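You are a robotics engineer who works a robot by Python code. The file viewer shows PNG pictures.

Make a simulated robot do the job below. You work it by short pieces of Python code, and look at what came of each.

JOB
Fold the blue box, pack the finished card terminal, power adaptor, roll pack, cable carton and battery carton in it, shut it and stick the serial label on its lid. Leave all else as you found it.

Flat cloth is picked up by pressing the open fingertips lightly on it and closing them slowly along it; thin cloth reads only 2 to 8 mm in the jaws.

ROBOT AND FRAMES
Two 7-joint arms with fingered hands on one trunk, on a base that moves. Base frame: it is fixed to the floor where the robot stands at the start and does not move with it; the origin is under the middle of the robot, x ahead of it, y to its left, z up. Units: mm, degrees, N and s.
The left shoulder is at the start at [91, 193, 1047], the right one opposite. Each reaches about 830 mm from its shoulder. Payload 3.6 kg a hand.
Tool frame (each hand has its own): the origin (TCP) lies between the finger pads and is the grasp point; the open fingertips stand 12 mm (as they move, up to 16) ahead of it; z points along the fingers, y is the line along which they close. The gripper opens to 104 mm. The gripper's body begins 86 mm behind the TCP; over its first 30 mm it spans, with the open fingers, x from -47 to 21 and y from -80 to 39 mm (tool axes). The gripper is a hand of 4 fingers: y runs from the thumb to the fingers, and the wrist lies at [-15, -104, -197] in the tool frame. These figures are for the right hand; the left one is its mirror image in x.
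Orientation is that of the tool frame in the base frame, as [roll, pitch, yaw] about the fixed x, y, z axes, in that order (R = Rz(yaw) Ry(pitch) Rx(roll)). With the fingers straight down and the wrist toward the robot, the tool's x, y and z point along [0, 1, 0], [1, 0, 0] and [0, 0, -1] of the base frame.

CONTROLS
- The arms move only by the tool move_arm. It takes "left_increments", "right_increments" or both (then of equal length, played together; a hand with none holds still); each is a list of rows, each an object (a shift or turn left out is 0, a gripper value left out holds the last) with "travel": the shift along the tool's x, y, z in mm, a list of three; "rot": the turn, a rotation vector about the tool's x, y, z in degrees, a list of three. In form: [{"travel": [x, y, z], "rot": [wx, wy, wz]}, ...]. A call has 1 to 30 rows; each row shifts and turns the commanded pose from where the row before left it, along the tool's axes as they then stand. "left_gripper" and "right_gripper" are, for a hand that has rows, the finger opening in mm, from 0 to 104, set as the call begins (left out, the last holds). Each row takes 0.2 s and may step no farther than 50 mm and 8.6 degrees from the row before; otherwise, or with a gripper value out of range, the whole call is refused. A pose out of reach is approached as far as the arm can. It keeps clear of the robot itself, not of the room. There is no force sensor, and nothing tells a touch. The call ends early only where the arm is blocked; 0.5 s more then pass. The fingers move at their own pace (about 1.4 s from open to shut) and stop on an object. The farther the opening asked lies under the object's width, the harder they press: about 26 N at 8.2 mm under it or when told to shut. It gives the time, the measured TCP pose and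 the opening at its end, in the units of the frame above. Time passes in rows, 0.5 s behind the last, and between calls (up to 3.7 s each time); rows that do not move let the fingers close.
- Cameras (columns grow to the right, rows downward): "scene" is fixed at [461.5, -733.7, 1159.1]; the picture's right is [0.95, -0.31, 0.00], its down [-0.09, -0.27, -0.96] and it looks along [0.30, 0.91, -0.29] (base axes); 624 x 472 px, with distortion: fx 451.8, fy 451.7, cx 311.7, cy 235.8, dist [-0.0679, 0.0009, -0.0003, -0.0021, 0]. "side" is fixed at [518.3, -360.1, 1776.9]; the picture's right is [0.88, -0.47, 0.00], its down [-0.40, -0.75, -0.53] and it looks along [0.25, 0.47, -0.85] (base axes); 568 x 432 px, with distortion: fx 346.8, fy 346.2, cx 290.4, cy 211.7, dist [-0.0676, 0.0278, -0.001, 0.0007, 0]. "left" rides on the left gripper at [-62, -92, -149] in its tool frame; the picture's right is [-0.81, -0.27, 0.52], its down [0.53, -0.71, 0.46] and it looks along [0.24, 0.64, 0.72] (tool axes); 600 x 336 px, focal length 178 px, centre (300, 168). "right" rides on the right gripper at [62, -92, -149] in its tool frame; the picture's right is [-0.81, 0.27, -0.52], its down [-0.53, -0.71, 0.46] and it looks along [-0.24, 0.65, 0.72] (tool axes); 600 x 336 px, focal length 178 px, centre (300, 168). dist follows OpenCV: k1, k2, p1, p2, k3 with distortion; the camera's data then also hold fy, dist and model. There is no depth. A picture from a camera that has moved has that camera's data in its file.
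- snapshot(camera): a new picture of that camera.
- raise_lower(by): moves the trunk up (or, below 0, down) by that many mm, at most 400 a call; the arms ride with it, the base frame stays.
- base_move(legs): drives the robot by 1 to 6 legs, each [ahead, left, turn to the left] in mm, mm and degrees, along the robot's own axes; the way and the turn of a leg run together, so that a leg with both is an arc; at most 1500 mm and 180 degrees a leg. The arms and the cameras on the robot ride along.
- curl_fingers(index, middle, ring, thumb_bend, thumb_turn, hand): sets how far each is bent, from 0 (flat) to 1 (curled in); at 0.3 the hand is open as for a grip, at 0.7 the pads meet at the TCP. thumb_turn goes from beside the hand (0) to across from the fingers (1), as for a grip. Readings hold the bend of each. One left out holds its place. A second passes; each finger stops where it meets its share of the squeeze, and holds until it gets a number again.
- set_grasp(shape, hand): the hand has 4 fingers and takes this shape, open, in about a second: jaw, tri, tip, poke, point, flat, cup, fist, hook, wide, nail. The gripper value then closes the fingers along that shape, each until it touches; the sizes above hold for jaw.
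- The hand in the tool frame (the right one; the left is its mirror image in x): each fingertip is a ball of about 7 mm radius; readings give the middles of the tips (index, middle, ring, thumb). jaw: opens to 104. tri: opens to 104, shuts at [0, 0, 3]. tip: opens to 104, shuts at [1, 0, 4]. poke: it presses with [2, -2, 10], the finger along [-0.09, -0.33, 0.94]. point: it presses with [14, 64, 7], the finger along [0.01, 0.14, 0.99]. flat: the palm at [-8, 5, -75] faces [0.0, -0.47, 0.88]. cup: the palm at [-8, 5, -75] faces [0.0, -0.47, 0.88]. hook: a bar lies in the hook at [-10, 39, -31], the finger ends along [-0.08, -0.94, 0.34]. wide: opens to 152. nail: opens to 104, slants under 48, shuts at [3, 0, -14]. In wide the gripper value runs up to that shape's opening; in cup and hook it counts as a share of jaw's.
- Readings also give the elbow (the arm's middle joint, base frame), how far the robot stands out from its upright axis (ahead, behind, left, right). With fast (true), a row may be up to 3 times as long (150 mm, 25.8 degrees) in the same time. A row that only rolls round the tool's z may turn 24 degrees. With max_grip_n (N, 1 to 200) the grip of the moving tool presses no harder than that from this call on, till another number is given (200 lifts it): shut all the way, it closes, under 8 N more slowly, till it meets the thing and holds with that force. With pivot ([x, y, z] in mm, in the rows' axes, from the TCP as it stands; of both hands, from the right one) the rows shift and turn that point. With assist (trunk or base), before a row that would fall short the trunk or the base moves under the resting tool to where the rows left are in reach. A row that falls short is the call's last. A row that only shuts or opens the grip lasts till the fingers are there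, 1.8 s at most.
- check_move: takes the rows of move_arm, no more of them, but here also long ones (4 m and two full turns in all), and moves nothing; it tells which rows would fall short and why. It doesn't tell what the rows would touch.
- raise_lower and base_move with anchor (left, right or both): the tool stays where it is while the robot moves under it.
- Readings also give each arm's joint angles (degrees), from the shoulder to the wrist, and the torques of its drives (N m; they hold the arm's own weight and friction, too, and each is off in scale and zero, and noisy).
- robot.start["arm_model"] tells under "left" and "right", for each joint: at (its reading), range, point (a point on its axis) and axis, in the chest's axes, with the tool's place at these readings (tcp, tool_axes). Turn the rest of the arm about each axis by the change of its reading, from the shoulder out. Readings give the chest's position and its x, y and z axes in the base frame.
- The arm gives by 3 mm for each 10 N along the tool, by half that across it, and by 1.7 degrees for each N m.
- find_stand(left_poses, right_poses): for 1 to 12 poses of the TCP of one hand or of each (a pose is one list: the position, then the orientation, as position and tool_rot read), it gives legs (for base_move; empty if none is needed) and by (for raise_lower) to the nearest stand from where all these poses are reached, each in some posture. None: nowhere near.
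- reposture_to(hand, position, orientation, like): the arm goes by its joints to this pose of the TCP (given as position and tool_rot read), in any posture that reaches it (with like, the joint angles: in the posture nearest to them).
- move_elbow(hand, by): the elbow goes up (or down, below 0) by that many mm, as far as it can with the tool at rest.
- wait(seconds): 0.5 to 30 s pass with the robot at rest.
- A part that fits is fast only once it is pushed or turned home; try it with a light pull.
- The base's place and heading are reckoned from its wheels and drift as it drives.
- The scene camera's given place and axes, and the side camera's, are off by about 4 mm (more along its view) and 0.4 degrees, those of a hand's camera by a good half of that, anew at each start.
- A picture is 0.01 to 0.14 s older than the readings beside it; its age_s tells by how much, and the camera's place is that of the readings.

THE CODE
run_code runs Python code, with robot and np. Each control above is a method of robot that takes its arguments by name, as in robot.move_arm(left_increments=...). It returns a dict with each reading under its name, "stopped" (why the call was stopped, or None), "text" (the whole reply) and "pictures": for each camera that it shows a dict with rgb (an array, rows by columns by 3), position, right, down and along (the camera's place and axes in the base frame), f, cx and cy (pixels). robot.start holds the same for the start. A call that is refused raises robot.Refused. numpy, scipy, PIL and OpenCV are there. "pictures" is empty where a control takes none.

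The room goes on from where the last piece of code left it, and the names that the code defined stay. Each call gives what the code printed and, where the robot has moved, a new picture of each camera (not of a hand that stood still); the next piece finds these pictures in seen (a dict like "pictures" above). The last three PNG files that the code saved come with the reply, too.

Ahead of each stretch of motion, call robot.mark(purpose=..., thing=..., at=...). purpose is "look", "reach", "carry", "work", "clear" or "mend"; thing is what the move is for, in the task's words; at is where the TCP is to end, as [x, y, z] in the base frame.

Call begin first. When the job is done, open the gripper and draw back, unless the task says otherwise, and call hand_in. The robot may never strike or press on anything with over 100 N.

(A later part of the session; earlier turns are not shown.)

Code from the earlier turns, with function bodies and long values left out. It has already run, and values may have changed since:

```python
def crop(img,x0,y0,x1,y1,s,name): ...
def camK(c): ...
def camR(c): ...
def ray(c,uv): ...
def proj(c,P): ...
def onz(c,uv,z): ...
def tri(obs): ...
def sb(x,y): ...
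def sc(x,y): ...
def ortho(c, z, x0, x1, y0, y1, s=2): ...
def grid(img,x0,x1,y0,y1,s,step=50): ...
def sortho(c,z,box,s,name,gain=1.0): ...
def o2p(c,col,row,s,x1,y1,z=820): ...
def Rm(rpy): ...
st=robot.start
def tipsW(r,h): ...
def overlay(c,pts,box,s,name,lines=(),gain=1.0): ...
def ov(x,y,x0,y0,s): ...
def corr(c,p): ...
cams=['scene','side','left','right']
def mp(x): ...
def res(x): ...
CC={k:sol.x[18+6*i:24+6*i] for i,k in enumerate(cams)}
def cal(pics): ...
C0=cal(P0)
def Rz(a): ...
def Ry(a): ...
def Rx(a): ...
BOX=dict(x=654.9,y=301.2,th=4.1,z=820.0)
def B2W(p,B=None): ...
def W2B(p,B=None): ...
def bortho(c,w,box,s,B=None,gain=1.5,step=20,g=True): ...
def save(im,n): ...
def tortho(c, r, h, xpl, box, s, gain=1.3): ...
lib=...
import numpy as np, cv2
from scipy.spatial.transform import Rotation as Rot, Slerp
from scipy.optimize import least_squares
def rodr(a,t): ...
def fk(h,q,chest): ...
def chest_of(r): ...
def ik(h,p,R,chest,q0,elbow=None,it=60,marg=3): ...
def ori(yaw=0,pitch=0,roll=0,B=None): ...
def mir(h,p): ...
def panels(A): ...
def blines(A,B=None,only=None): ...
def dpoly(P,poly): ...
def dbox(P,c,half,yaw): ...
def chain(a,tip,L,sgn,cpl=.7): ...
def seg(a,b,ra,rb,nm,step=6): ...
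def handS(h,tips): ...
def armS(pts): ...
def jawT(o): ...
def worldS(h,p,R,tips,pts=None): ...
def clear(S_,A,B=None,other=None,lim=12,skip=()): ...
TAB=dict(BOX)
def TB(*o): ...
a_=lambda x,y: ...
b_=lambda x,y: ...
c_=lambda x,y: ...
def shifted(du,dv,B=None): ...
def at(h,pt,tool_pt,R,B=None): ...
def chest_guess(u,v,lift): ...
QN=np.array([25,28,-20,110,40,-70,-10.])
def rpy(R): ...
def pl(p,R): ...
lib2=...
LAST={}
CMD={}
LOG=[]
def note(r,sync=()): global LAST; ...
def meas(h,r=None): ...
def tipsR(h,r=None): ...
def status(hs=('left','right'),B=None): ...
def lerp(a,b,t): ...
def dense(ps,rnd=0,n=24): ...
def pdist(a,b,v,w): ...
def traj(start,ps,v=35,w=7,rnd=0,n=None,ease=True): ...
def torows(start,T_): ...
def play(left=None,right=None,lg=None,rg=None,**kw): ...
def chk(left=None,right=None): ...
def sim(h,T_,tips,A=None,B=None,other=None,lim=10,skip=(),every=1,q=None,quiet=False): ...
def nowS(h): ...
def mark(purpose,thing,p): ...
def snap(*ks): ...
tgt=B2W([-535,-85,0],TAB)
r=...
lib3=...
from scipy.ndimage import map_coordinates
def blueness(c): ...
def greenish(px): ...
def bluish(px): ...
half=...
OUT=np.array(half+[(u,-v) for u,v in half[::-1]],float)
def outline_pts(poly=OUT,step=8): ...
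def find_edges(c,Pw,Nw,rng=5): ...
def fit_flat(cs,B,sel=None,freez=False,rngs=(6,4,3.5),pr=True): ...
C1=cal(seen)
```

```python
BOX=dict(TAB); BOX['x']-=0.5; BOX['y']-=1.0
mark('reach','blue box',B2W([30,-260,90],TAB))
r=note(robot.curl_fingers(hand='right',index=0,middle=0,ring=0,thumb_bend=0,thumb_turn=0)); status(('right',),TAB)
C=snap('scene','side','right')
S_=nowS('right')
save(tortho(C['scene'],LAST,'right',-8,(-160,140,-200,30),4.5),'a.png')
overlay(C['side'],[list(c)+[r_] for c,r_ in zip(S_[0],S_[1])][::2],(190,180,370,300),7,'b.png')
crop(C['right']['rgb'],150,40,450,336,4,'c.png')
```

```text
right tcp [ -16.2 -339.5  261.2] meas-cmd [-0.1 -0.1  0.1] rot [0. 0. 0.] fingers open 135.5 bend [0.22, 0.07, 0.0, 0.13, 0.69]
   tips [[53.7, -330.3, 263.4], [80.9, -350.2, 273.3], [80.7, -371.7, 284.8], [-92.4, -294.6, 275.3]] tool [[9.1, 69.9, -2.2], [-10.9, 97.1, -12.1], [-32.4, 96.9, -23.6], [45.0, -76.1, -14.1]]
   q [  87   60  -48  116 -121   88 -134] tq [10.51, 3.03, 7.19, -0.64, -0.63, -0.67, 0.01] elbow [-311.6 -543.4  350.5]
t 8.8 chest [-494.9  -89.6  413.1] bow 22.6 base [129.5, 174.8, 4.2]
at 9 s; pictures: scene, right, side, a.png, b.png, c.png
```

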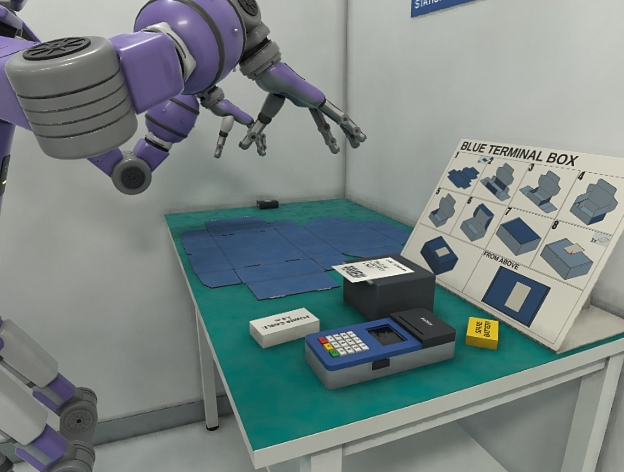

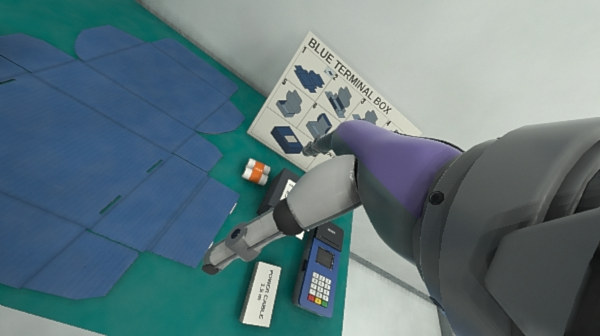

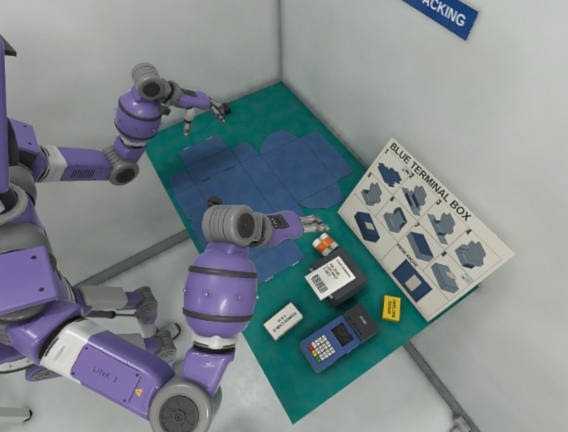

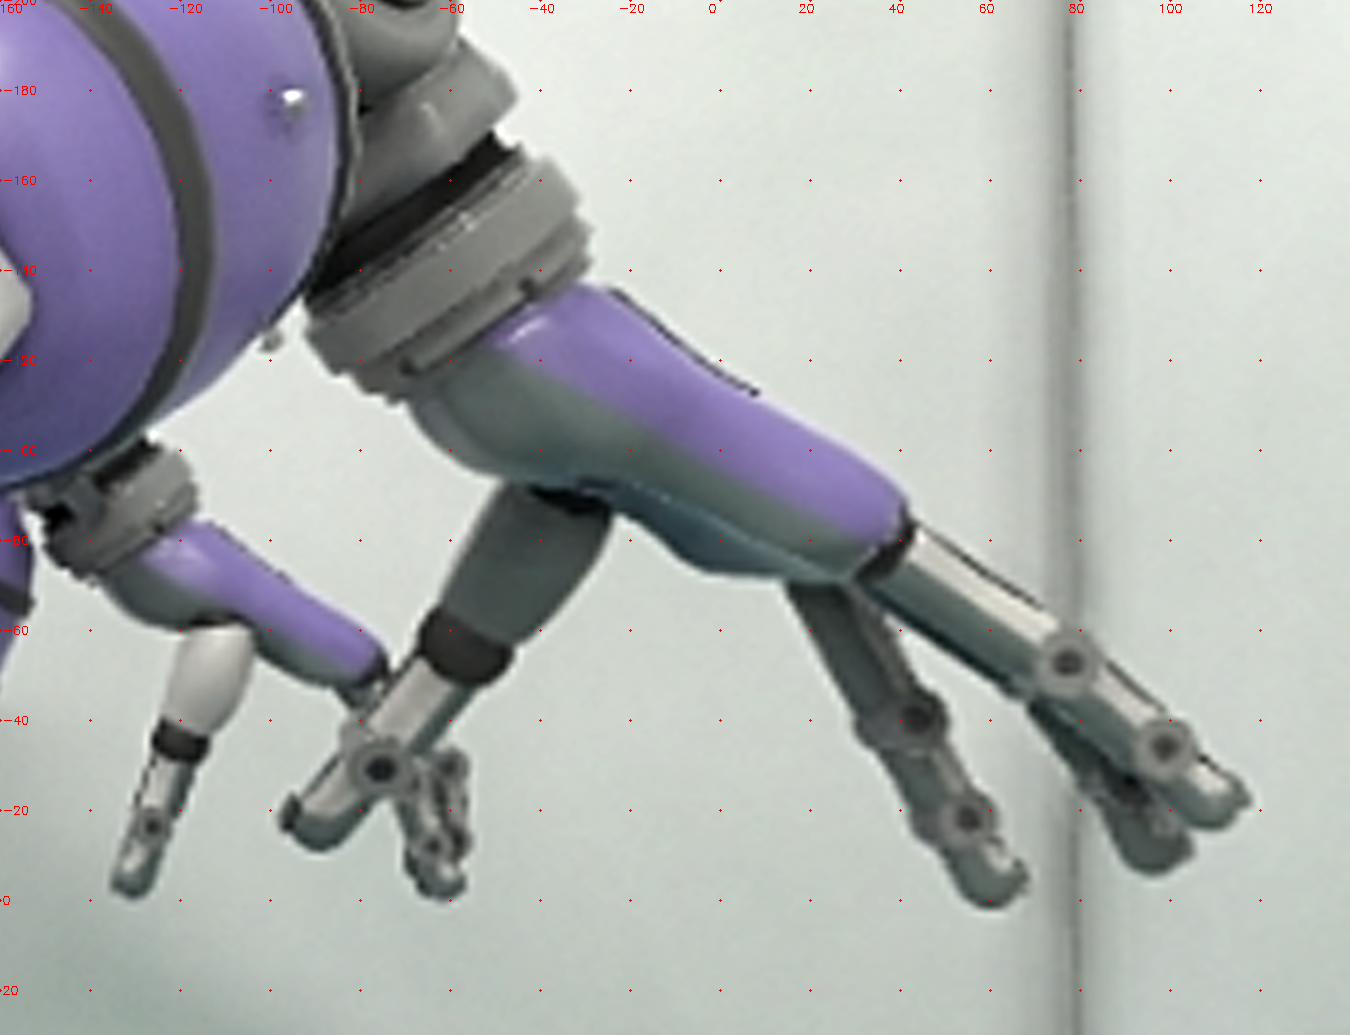

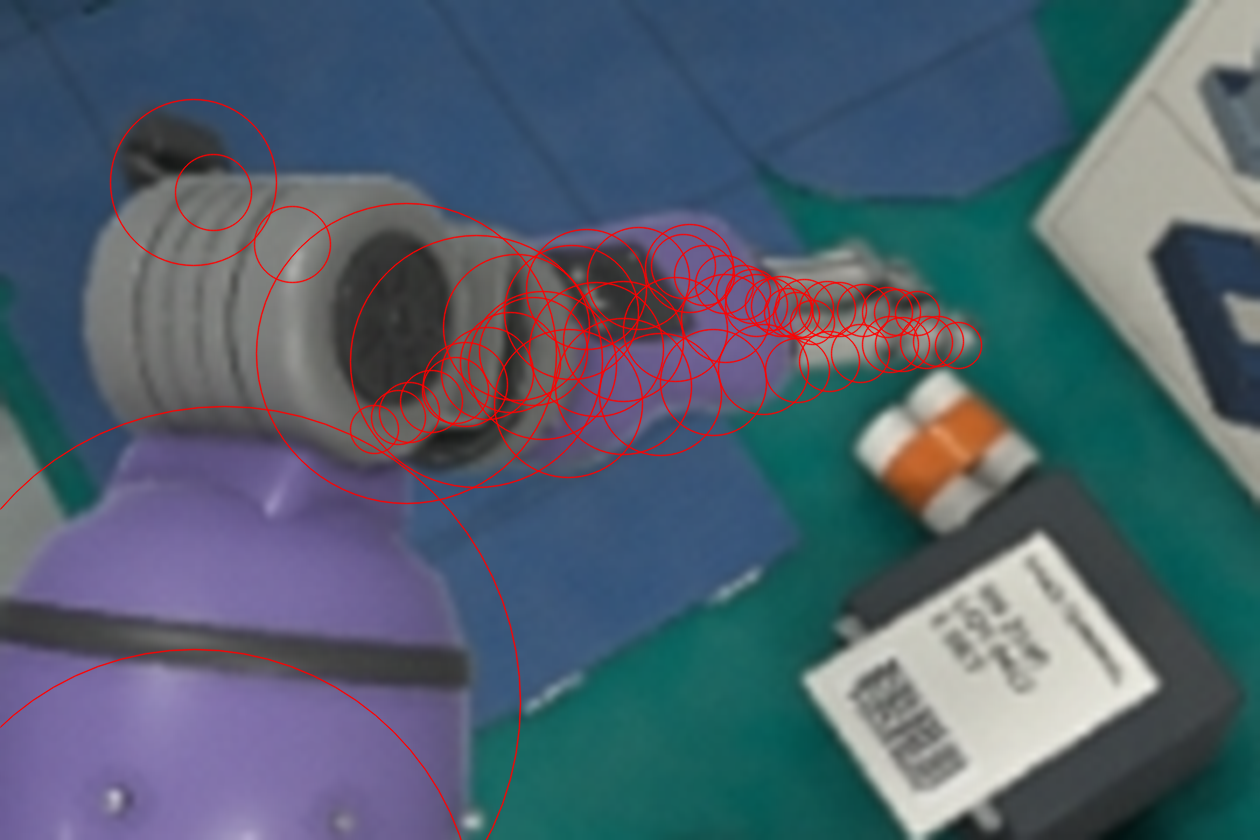

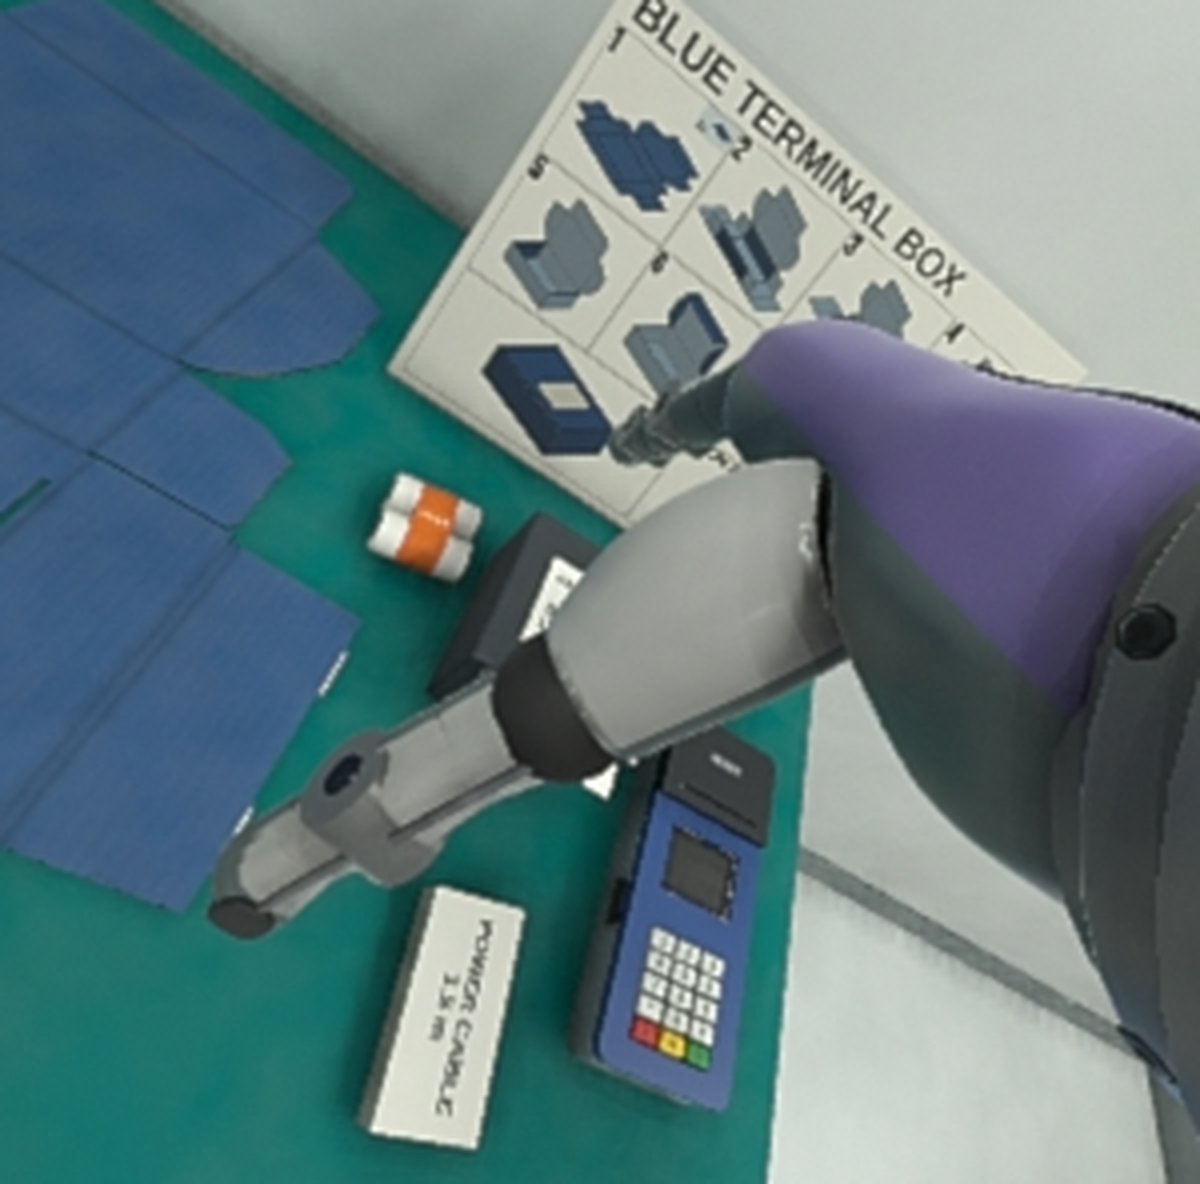

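```python
r=robot.snapshot(camera='scene'); print(r['text']); print(r.keys()); print(LAST['text'])
```

```text
taken
dict_keys(['stopped', 'text', 'taken', 'pictures'])
clock: 8.8
left_position: [647.3, 442.7, 1033.8]
left_tool_rot: [179.9, 0.0, 94.1]
left_opening: 103.3
left_shape: jaw
left_bend: [0.3, 0.3, 0.3, 0.3, 0.97]
left_fingertips: [[-7.0, 57.3, 3.3], [10.8, 58.6, 4.5], [28.0, 59.7, -0.4], [0.1, -58.4, 1.8]]
left_joint angles: [58.7, 13.3, 0.8, 113.7, 14.4, -112.3, 5.0]
left_joint torques: [13.88, 1.96, 2.15, 3.35, 0.19, 0.72, 0.28]
left_elbow: [370.3, 455.3, 995.2]
right_position: [663.0, -38.6, 1081.2]
right_tool_rot: [180.0, 0.0, 94.2]
right_opening: 135.5
right_shape: fingers
right_bend: [0.22, 0.07, 0.0, 0.13, 0.69]
right_fingertips: [[9.1, 69.9, -2.2], [-10.9, 97.1, -12.1], [-32.4, 96.9, -23.6], [45.0, -76.1, -14.1]]
right_joint angles: [87.3, 60.1, -48.3, 116.4, -120.9, 87.7, -134.0]
right_joint torques: [10.51, 3.03, 7.19, -0.64, -0.63, -0.67, 0.01]
right_elbow: [383.0, -263.1, 1170.5]
trunk travel left (down, up): [-455.0, 81.0]
robot x, y, heading: [129.5, 174.8, 4.2]
stands out: [623.0, 260.0, 323.0, 529.0]
chest position: [167.7, 176.4, 1233.1]
chest axes: [[0.9208, 0.0656, -0.3844], [-0.071, 0.9975, 0.0], [0.3835, 0.0273, 0.9232]]
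at 9 s; pictures: none, as the robot has not moved
```

```python
r=note(robot.set_grasp(shape='flat',hand='right')); status(('right',),TAB)
C=snap('scene','side','right')
save(tortho(C['scene'],LAST,'right',-8,(-160,140,-200,30),4.5),'a.png')
crop(C['right']['rgb'],150,40,450,336,4,'c.png')
```

```text
right tcp [ -16.2 -339.5  261.2] meas-cmd [-0.1 -0.1  0.1] rot [0. 0. 0.] flat open 0.0 bend [0.02, 0.0, 0.0, 0.32, 0.08]
   tips [[76.0, -328.8, 281.2], [89.9, -349.6, 280.0], [82.0, -371.5, 285.4], [35.2, -289.8, 307.8]] tool [[10.5, 92.2, -20.0], [-10.3, 106.1, -18.8], [-32.2, 98.2, -24.2], [49.6, 51.5, -46.6]]
   q [  87   60  -48  116 -121   88 -134] tq [10.69, 3.58, 7.43, -0.48, -0.76, -0.71, 0.02] elbow [-311.6 -543.4  350.5]
t 9.7 chest [-494.9  -89.6  413.1] bow 22.6 base [129.5, 174.8, 4.2]
at 10 s; pictures: scene, right, side, a.png, c.png
```

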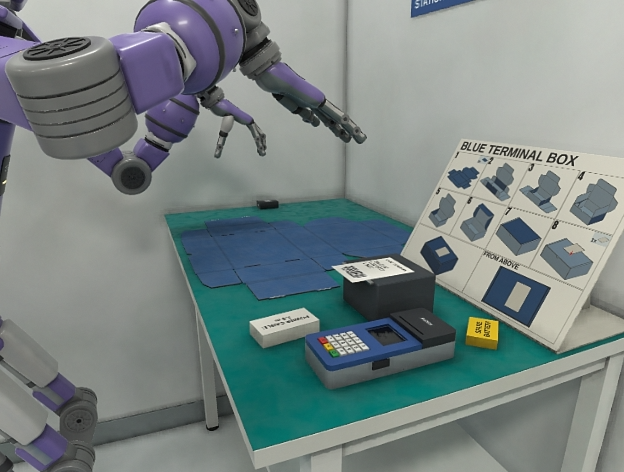

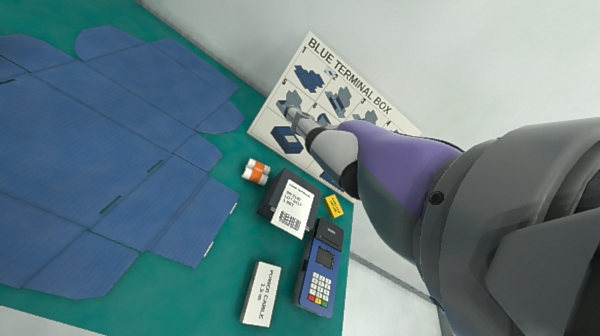

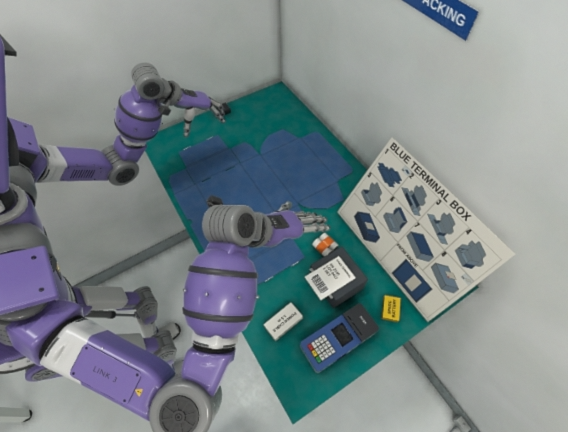

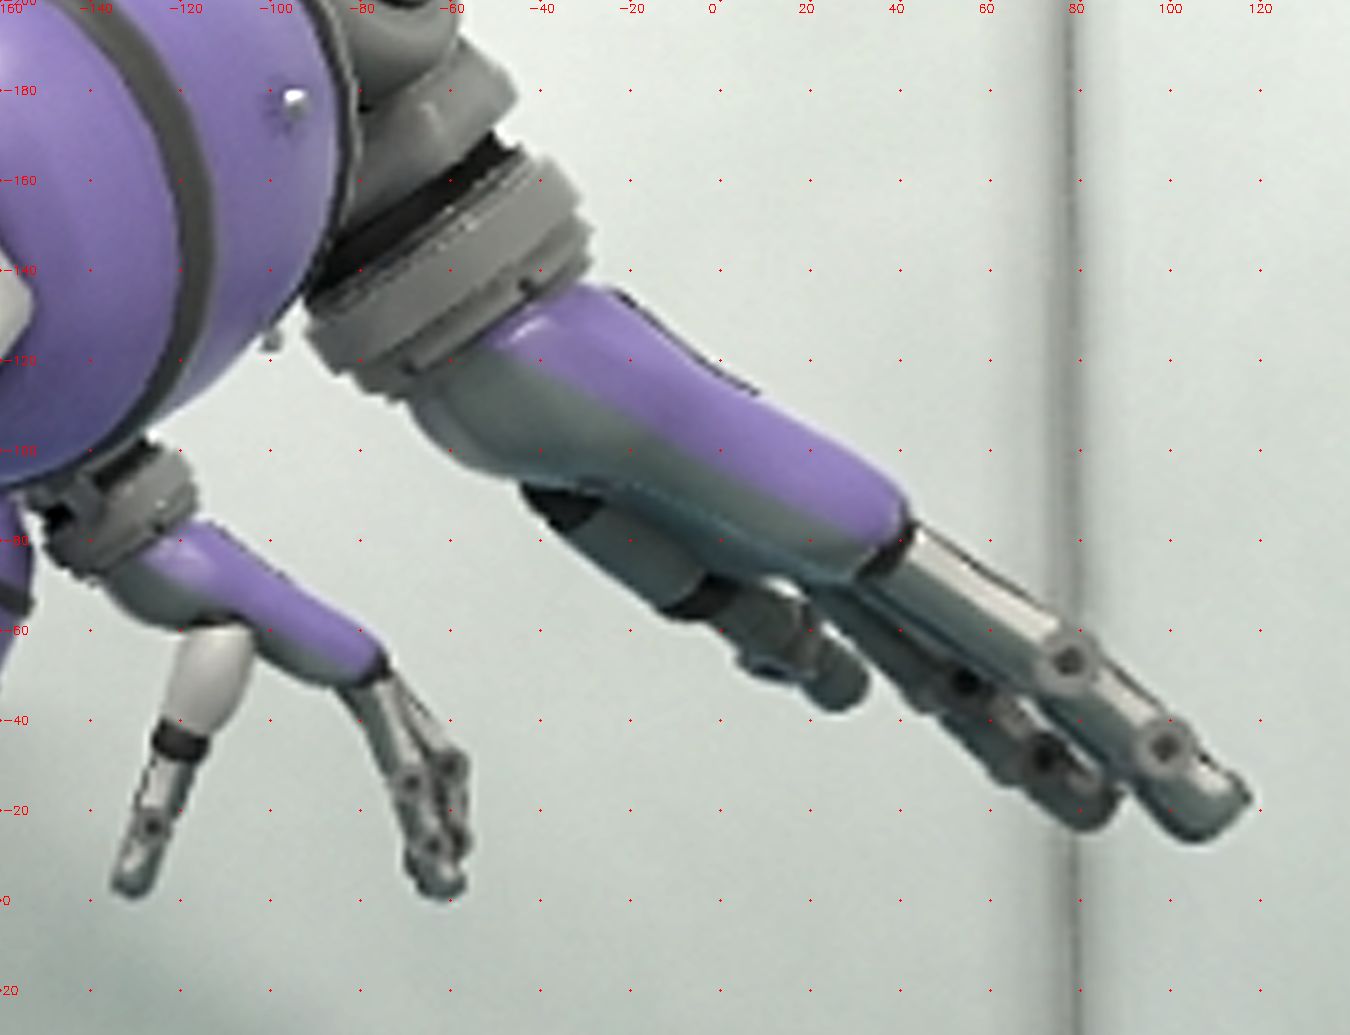

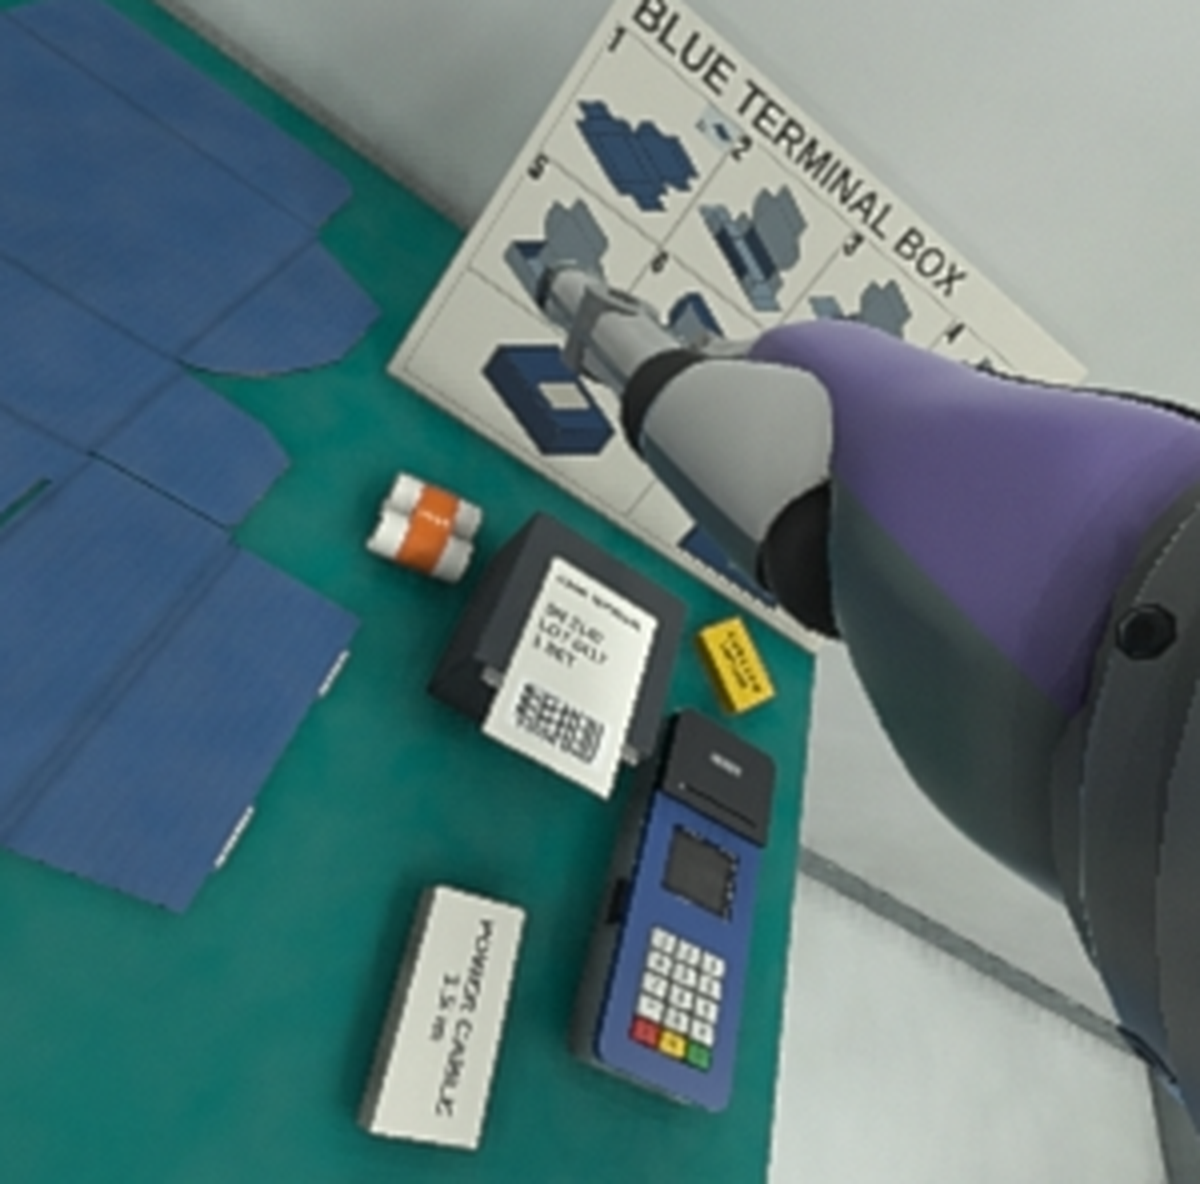

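```python
lib=lib.replace("MCP=np.array([[10,22,-79.],[-12,29,-82],[-35,27,-77]]); FL=np.array([[46,26,18.],[50,28,18],[47,27,15]])","MCP=np.array([[10,24,-74.],[-11,31,-77],[-33,30,-78]]); FL=np.array([[46,24,17.],[50,28,17],[45,26,16]])").replace("np.array([0,-30,-96.])","np.array([7,-30,-93.])").replace("[x,22,-82],[x,-12,-101],13,17","[x,24,-81],[x,-12,-98],12,17")
open('lib.py','w').write(lib); exec(lib)
FLAT=tipsR('right'); MID=FLAT[1].copy()
B1=shifted(-144,-40)
pw=at('right',(160,-235,75),MID,ori(70,0),B1)
ch=chest_of(LAST); q,e,pts=ik('right',*pw,ch,QN,ch[0]+ch[1]@[50,-330,-250],80); print(q,e,clear(worldS('right',*pw,FLAT,pts),{},BOX,lim=40))
mark('reach','blue box',pw)
r=note(robot.reposture_to(hand='right',position=pw[0].tolist(),orientation=rpy(pw[1]).tolist(),like=q.tolist())); CMD['right']=pw
status(('right',),TAB)
PT=np.array([-2.5,7,4.])
RL=ori(-20,-5)
p1=at('left',(-74,0,45),PT,RL,BOX); p2=at('left',(-74,0,18),PT,RL,BOX); p3=at('left',(-74,0,9.5),PT,RL,BOX)
T1=traj(CMD['left'],[p1,p2],rnd=25)
sim('left',T1,jawT(5),{},BOX,nowS('right'),every=3); chk(left=T1)
```

```text
[ 49.6  33.6  -4.   82.3  68.3 -93.7 -64.1] 2.6113266600402946e-13 
right tcp [ -29.8 -370.5   56.4] meas-cmd [0.2 0.7 0.2] rot [-0.1  0.3  0. ] flat open 0.0 bend [0.0, 0.0, 0.0, 0.32, 0.0]
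   tips [[-8.2, -278.7, 78.4], [16.3, -274.3, 74.8], [34.6, -289.2, 79.8], [-48.6, -303.2, 103.1]] tool [[11.2, 93.6, -22.3], [-10.3, 106.1, -18.8], [-32.6, 98.3, -23.9], [40.9, 56.6, -46.8]]
   q [ 50  34  -4  82  68 -94 -64] tq [11.04, 5.67, 3.67, 3.7, 0.55, 0.06, -0.03] elbow [-332.9 -454.3  186. ]
t 14.6 chest [-495.   -89.6  413.4] bow 22.6 base [129.5, 174.8, 4.2]
0 e0 [  59   29  -13  115   30 -105   22] 
3 e0 [  48   23  -17  120   25 -100   19] 
6 e0 [ 39  19 -24 119  19 -93  15] 
8 e0 [ 36  18 -26 116  17 -86  14] base/middle3:7
left check: every row is in reach
left fingertips at the last pose, as now bent (base frame): [[625.0, 273.0, 835.0], [631.0, 289.0, 834.0], [637.0, 305.0, 838.0], [515.0, 311.0, 846.0]]
at 15 s; pictures: scene, right, side
```

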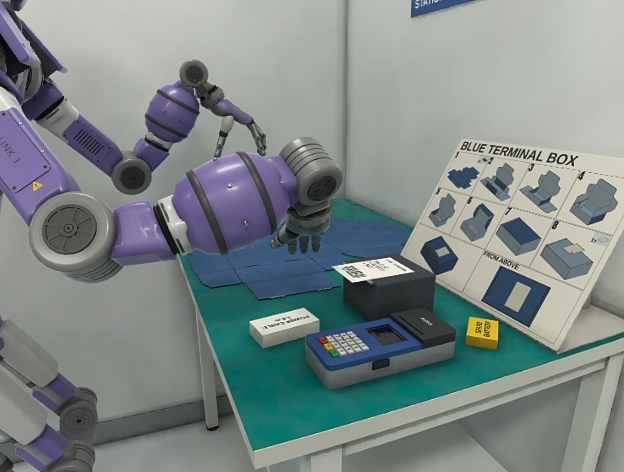

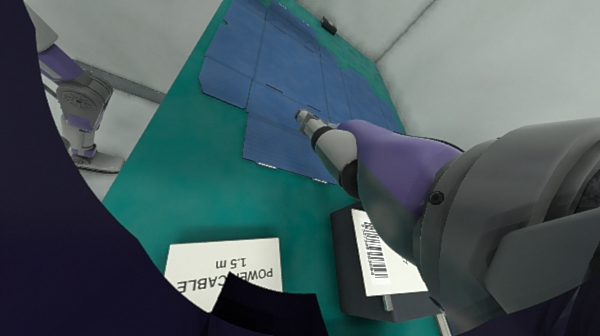

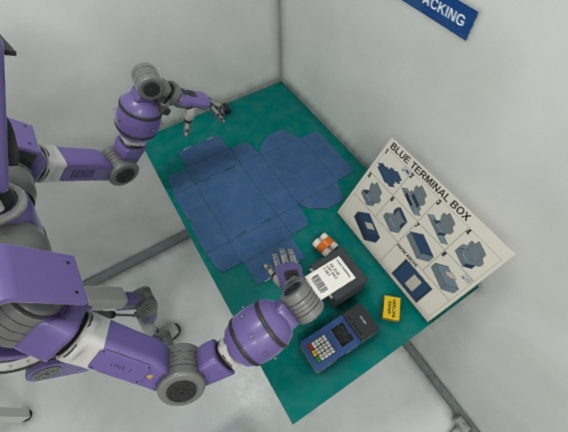

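```python
FLAT=tipsR('right'); MID=FLAT[1].copy()
mark('reach','blue box',p3)
T=T1+traj(p2,[p3],v=4,ease=False)
r=play(left=T,lg=4); status(('left',),BOX)
```

```text
left tcp [-80.9   1.7  16.5] meas-cmd [0.2 1.8 2.4] rot [-0.  -0.1  0.2] jaw open 24.4 bend [0.62, 0.62, 0.62, 0.59, 1.0]
   tips [[-67.9, -8.6, 10.8], [-61.9, 6.6, 10.3], [-56.4, 22.2, 15.4], [-102.7, 8.4, 15.8]] tool [[5.3, 16.1, 4.3], [-11.1, 16.7, 4.8], [-27.6, 16.1, -0.3], [1.1, -22.7, 2.6]]
   q [ 32  13 -21 115  13 -87   8] tq [7.28, 0.33, 2.15, 4.41, 0.24, 0.1, 0.24] elbow [-395.4  162.2  110. ]
t 17.4 chest [-495.   -89.7  413.3] bow 22.6 base [129.5, 174.8, 4.2]
at 18 s; pictures: scene, left, side
```

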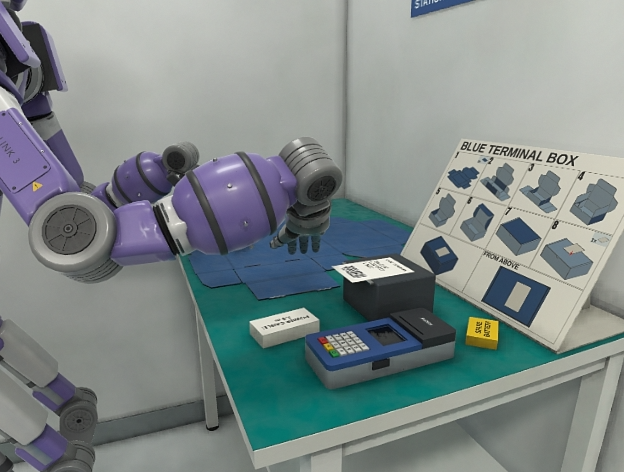

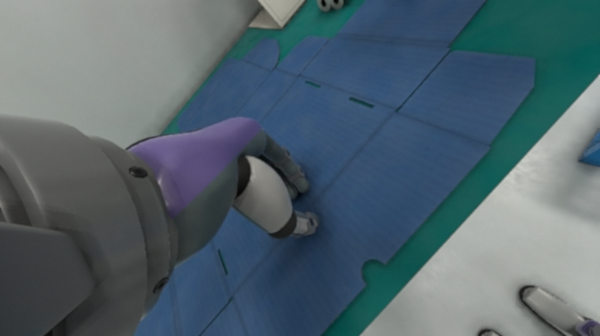

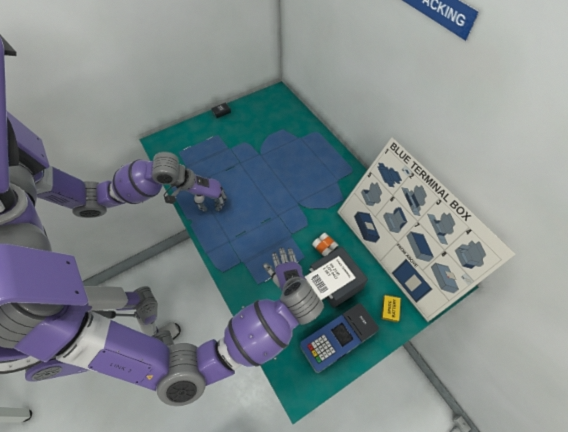

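```python
def off(P,d,B=None): return (P[0]+Rz((B or BOX)['th'])@np.array(d,float),P[1])
pa=off(p3,(-95,-26,0))
mark('work','blue box',pa)
r=play(left=traj(CMD['left'],[pa],v=18)); status(('left',),TAB)
C=snap(); Bg=shifted(-95,-26,BOX)
for k in('side','left','right'):
    try: fit_flat([C[k]],Bg,rngs=(7,5,3.5))
    except Exception as e: print(k,e)
```

```text
left tcp [-178.8  -25.9   13.8] meas-cmd [-2.2  1.2 -0.3] rot [0.  0.  0.3] jaw open 4.5 bend [0.69, 0.69, 0.69, 0.69, 1.0]
   tips [[-172.5, -34.3, 9.2], [-167.2, -18.5, 10.1], [-159.5, -3.7, 13.4], [-188.4, -23.2, 12.1]] tool [[5.8, 9.1, 3.8], [-10.9, 8.7, 3.0], [-27.4, 10.7, -0.5], [0.7, -9.7, 2.6]]
   q [ 18  14 -28 131   4 -90  13] tq [5.31, -1.12, 1.57, 5.38, 0.08, 0.56, 0.33] elbow [-473.8  166.8   97.4]
t 19.4 chest [-494.9  -89.6  413.2] bow 22.6 base [129.5, 174.8, 4.2]
fit {'x': 535.97, 'y': 298.35, 'th': -1.38, 'z': 820.0} inTAB [-118.8    5.7    0. ] n [9] med 0.04
fit {'x': 632.23, 'y': 320.45, 'th': -7.79, 'z': 820.0} inTAB [-21.2  20.8   0. ] n [23] med 0.83
fit {'x': 614.34, 'y': 297.03, 'th': 5.35, 'z': 820.0} inTAB [-40.8  -1.3   0. ] n [35] med 0.39
at 19 s; pictures: scene, left, side
```

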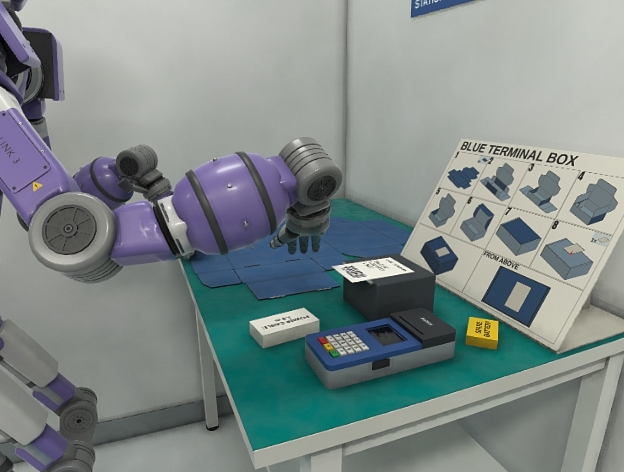

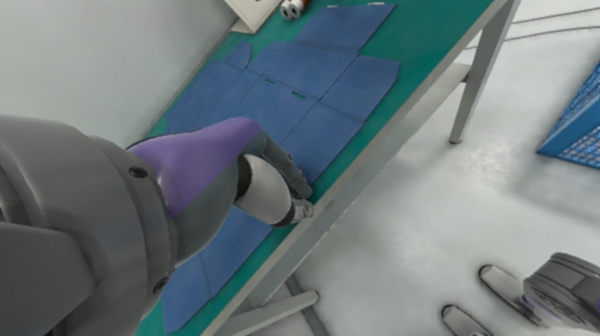

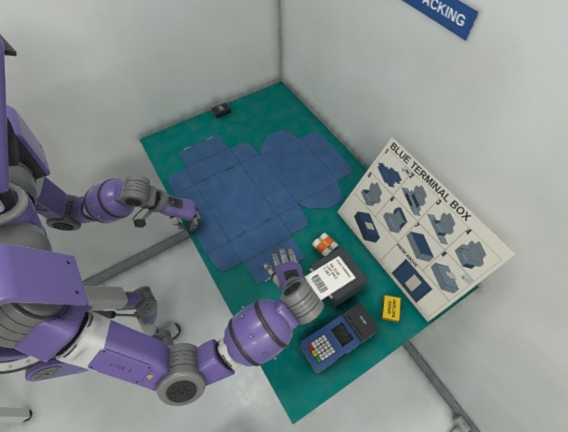

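```python
for k in('side','left','right','scene'):
    fit_flat([C[k]],BOX,freez=k in('left','right'))
# gravity model: torque = sum of link masses; regress on free-air samples (both arms mirrored)
def gfeat(h,r):
    p,R,pts,axs=fk(h,r[h+'_joint angles'],chest_of(r)); g=np.array([0,0,-9.81e-3])
    com=[(pts[1]+pts[3])/2,pts[3],(pts[4]+pts[5])/2,pts[5],R@mir(h,[-10,-40,-110])+p]; last=[2,3,4,5,6]
    F=np.zeros((7,5))
    for j,(c,l) in enumerate(zip(com,last)):
        for i in range(l+1): F[i,j]=-axs[i]@np.cross(c-pts[i],g)
    Jz=np.array([-axs[i]@np.cross(p-pts[i],[0,0,1e-3]) for i in range(7)])
    return F,Jz
X=[];Y=[]
for r_ in LOG:
    for h in('left','right'):
        if h=='left' and r_['clock']>15: continue
        X.append(gfeat(h,r_)[0]);Y.append(r_[h+'_joint torques'])
from scipy.optimize import nnls
MS=nnls(np.vstack(X),np.concatenate(Y))[0]; print(np.round(MS,2).tolist(),'res',np.round((np.array(X)@MS-np.array(Y)).std(0),2).tolist())
for r_ in LOG[-4:]:
    F,Jz=gfeat('left',r_); d=np.array(r_['left_joint torques'])-F@MS; print(r_['clock'],np.round(d,2).tolist(),'per N up',np.round(Jz,3).tolist())
crop(C['left']['rgb'],240,130,380,260,9,'a.png')
```

```text
fit {'x': 655.35, 'y': 301.29, 'th': 4.12, 'z': 820.0} inTAB [0.5 0.1 0. ] n [208] med 0.14
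fit {'x': 654.0, 'y': 298.27, 'th': 4.06, 'z': 818.94} inTAB [-1.1 -2.9 -1.1] n [121] med 0.19
fit {'x': 654.2, 'y': 298.88, 'th': 4.22, 'z': 820.35} inTAB [-0.9 -2.3  0.4] n [121] med 0.17
fit {'x': 657.39, 'y': 301.5, 'th': 3.8, 'z': 820.0} inTAB [2.5 0.1 0. ] n [93] med 0.35
[0.0, 2.56, 0.0, 0.49, 1.43] res [1.02, 0.3, 0.36, 0.46, 0.22, 0.1, 0.14]
9.7 [0.91, -0.32, 0.61, -0.5, 0.23, -0.16, 0.23] per N up [-0.478, -0.033, -0.087, -0.263, 0.001, -0.105, -0.009]
14.6 [1.22, -0.14, 0.38, -0.22, 0.2, -0.16, 0.25] per N up [-0.478, -0.033, -0.087, -0.264, 0.001, -0.105, -0.009]
17.4 [-1.38, 0.26, 0.21, -1.15, 0.28, -0.7, 0.2] per N up [-0.394, 0.1, -0.105, -0.339, -0.002, -0.088, -0.008]
19.4 [0.38, -0.72, 0.43, -0.25, 0.2, -0.22, 0.29] per N up [-0.297, 0.128, -0.061, -0.344, 0.007, -0.087, -0.008]
at 19 s; pictures: a.png
```

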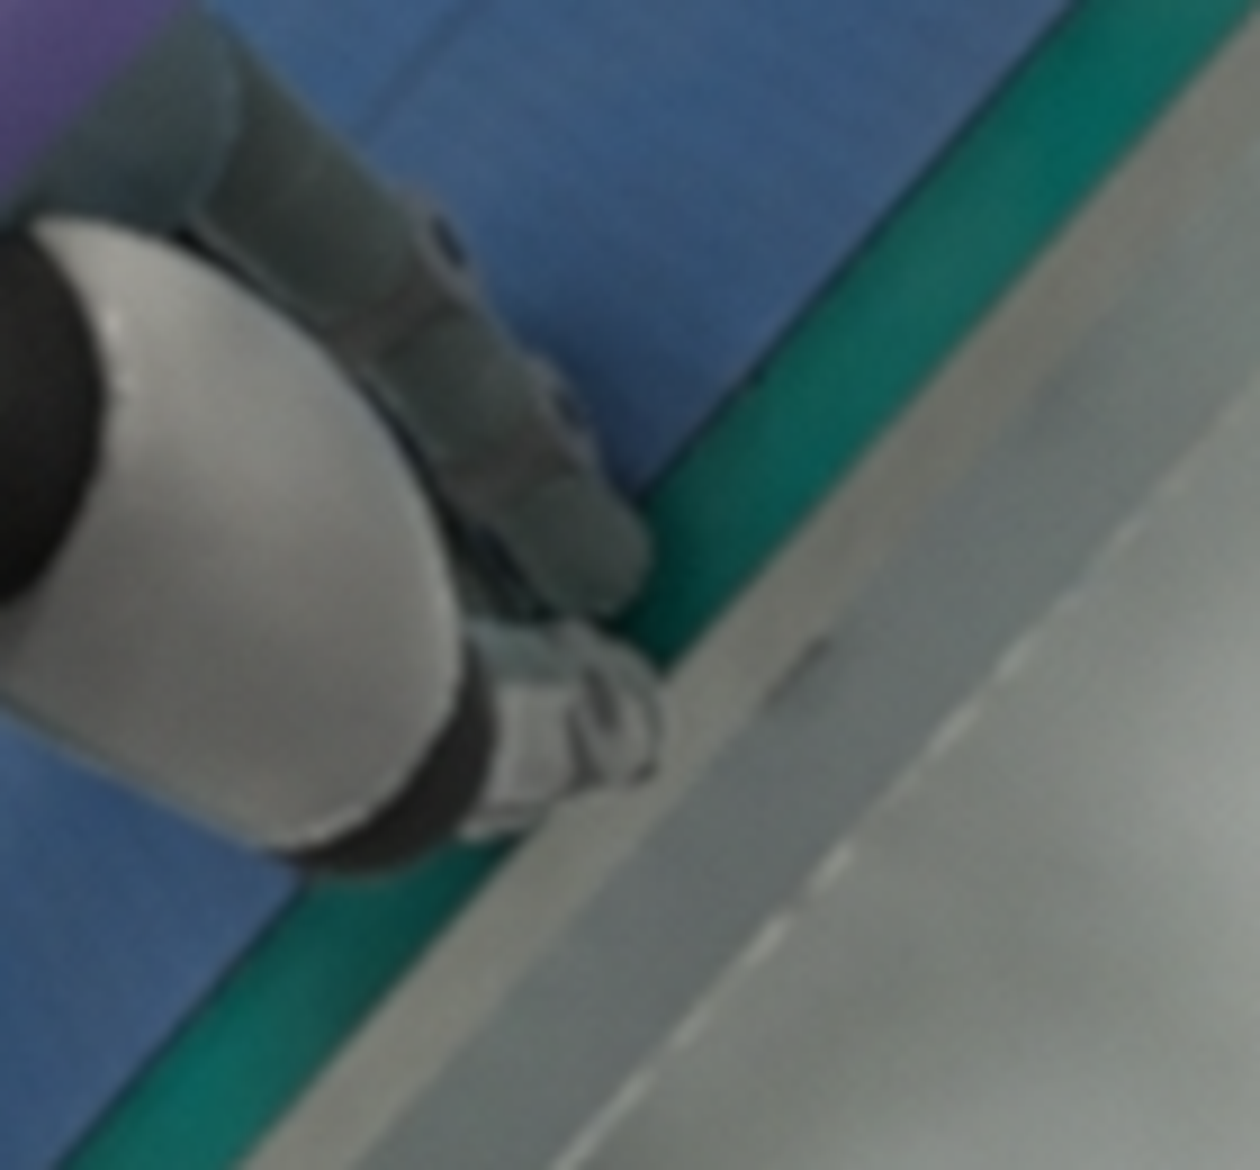

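```python
BOX=dict(x=654.3,y=299.3,th=4.1,z=819.5)
RL=ori(-60,0)
pp=at('left',(-74,-40,10.3),MID,RL,BOX); pu=off(pp,(0,0,28))
T1=traj(CMD['left'],[off(CMD['left'],(0,0,25)),pu],rnd=20)
sim('left',T1,jawT(5),{},BOX,nowS('right'),every=3)
Tp=traj(pu,[pp,off(pp,(-144,-40,0))]); sim('left',Tp,FLAT,{},BOX,nowS('right'),every=2)
chk(left=T1+Tp)
```

```text
0 e0 [ 24  20 -33 133   8 -92  21] 
3 e0 [ 23  24 -20 129  29 -84  -3] 
6 e0 [ 25  27 -12 120  49 -82 -30] front/middle3:6 table/middle3:9
7 e0 [ 25  27 -11 119  51 -83 -34] front/middle3:5 table/middle3:8
0 e0 [ 24  27 -12 117  50 -80 -35] 
2 e0 [ 16  27 -12 124  47 -77 -33] front/middle3:-0 table/middle3:2
4 e0 [  5  29 -14 133  41 -74 -30] table/middle3:2 front/ring3:5
6 e0 [ -1  31 -17 139  36 -70 -26] 
left check: every row is in reach
left fingertips at the last pose, as now bent (base frame): [[373.0, 276.0, 808.0], [387.0, 286.0, 809.0], [400.0, 294.0, 812.0], [367.0, 295.0, 809.0]]
at 19 s; pictures: scene, side
```

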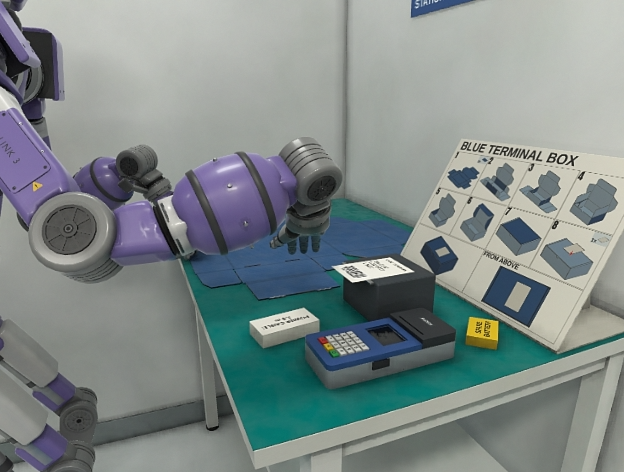

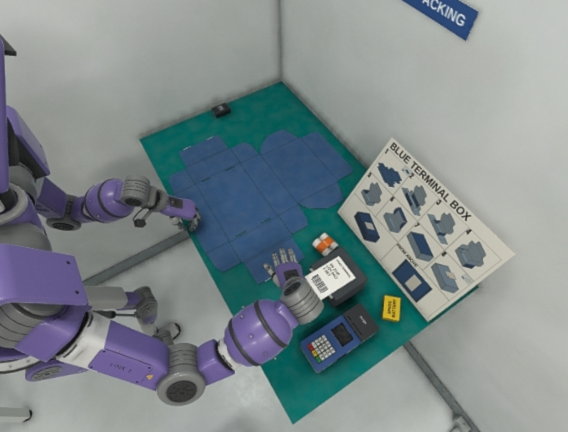

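```python
RL=ori(-70,0)
pp=at('left',(-73,-40,10.3),MID,RL,BOX); pu=off(pp,(0,0,38))
mark('reach','blue box',pp)
play(left=traj(CMD['left'],[off(CMD['left'],(0,0,25)),pu],rnd=20))
note(robot.set_grasp(shape='flat',hand='left'))
pd=off(pp,(0,0,-7))
play(left=traj(pu,[off(pp,(0,0,5))],v=18)+traj(off(pp,(0,0,5)),[pd],v=4,ease=False)); status(('left',),BOX)
def force(h,r=None):
    r=r or LAST; F,Jz=gfeat(h,r); d=np.array(r[h+'_joint torques'])-F@MS-(np.array([.7,-.3,.5,-.3,.2,-.18,.25]) if h=='left' else 0)
    w=1/np.array([1,.5,.4,.4,.15,.12,.15])
    p,R,pts,axs=fk(h,r[h+'_joint angles'],chest_of(r)); tp=tipsW(r,h)[1]
    J=-np.cross(axs,tp-pts)*1e-3
    return np.linalg.lstsq(J*w[:,None],d*w,rcond=None)[0]@Rz(BOX['th'])
print('force on hand',force('left'))
```

```text
left tcp [-120.9   57.3  -13.4] meas-cmd [-1.9  1.1  2.1] rot [-0.6 -0.1  0. ] flat open 95.9 bend [0.0, 0.0, 0.01, 0.32, 0.0]
   tips [[-99.5, -36.5, 12.5], [-73.6, -40.7, 8.9], [-57.2, -22.3, 11.4], [-140.7, -9.9, 34.1]] tool [[12.0, 95.7, -24.9], [-10.9, 108.5, -21.2], [-32.6, 96.8, -23.8], [41.7, 56.9, -46.8]]
   q [ 31  32 -17 107  61 -76 -46] tq [7.66, 3.27, 4.13, 3.76, 0.51, 0.43, 0.32] elbow [-411.5  259.4  145.9]
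t 24.7 chest [-495.1  -89.5  413. ] bow 22.6 base [129.5, 174.8, 4.2]
force on hand [-1.7  1.4  2.8]
at 25 s; pictures: scene, left, side
```

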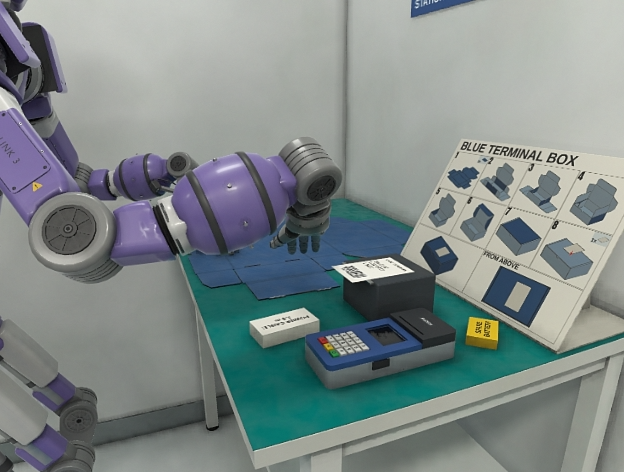

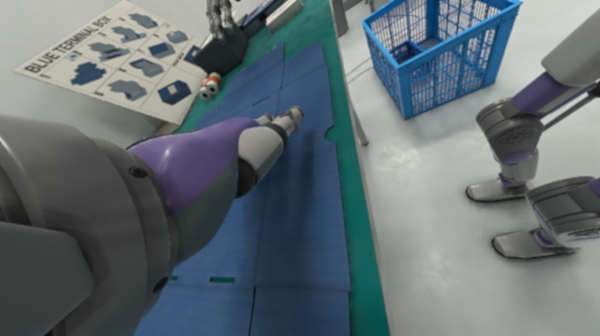

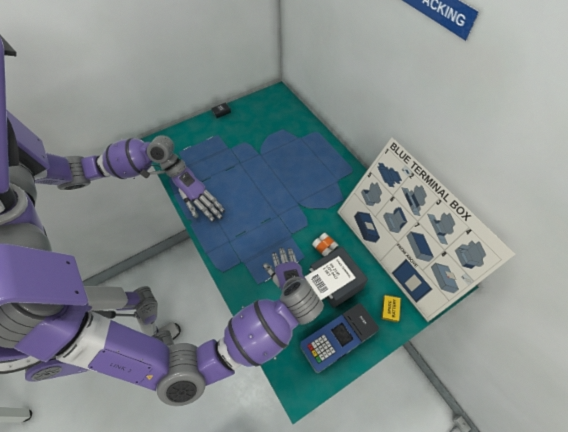

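```python
pd=off(pp,(0,0,-14)); pa=off(pd,(-40,-11,0))
mark('work','blue box',off(pd,(-144,-40,0)))
play(left=traj(CMD['left'],[pd],v=4,ease=False)+traj(pd,[pa],v=12)); status(('left',),BOX); print('force on hand',force('left'))
C=snap()
def search(cs,B,du=(-50,5),dv=(-20,10),**k):
    P,N=outline_pts(step=16); best=[]
    for a in np.arange(du[0],du[1]+1,5):
        for b in np.arange(dv[0],dv[1]+1,5):
            Bg=shifted(a,b,B); best.append((sum(len(find_edges(c,B2W(P,Bg),N@Rz(B['th']).T,2)) for c in cs),a,b))
    n,a,b=max(best); print('coarse',n,a,b); return fit_flat(cs,shifted(a,b,B),**k)
Bn=search([C['side']],BOX)
```

```text
left tcp [-157.9   45.4  -16.4] meas-cmd [1.1 0.2 6.1] rot [-1.7 -0.9  1. ] flat open 95.9 bend [0.0, 0.0, 0.0, 0.32, 0.0]
   tips [[-134.4, -48.2, 9.7], [-104.9, -47.5, 9.2], [-91.9, -32.8, 10.5], [-177.1, -21.2, 32.1]] tool [[11.6, 96.6, -23.0], [-16.2, 106.5, -22.0], [-33.6, 97.5, -23.6], [41.7, 56.9, -46.8]]
   q [ 23  33 -16 114  59 -73 -44] tq [2.11, 4.74, 0.67, 2.58, 0.16, -1.69, 0.03] elbow [-447.2  267.7  141.9]
t 26.6 chest [-494.7  -89.7  412.9] bow 22.6 base [129.5, 174.8, 4.2]
force on hand [4.1 0.8 8.3]
coarse 107 0 0
fit {'x': 655.34, 'y': 301.5, 'th': 4.14, 'z': 819.5} inTAB [ 0.5  0.3 -0.5] n [199] med 0.13
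at 27 s; pictures: scene, left, side
```

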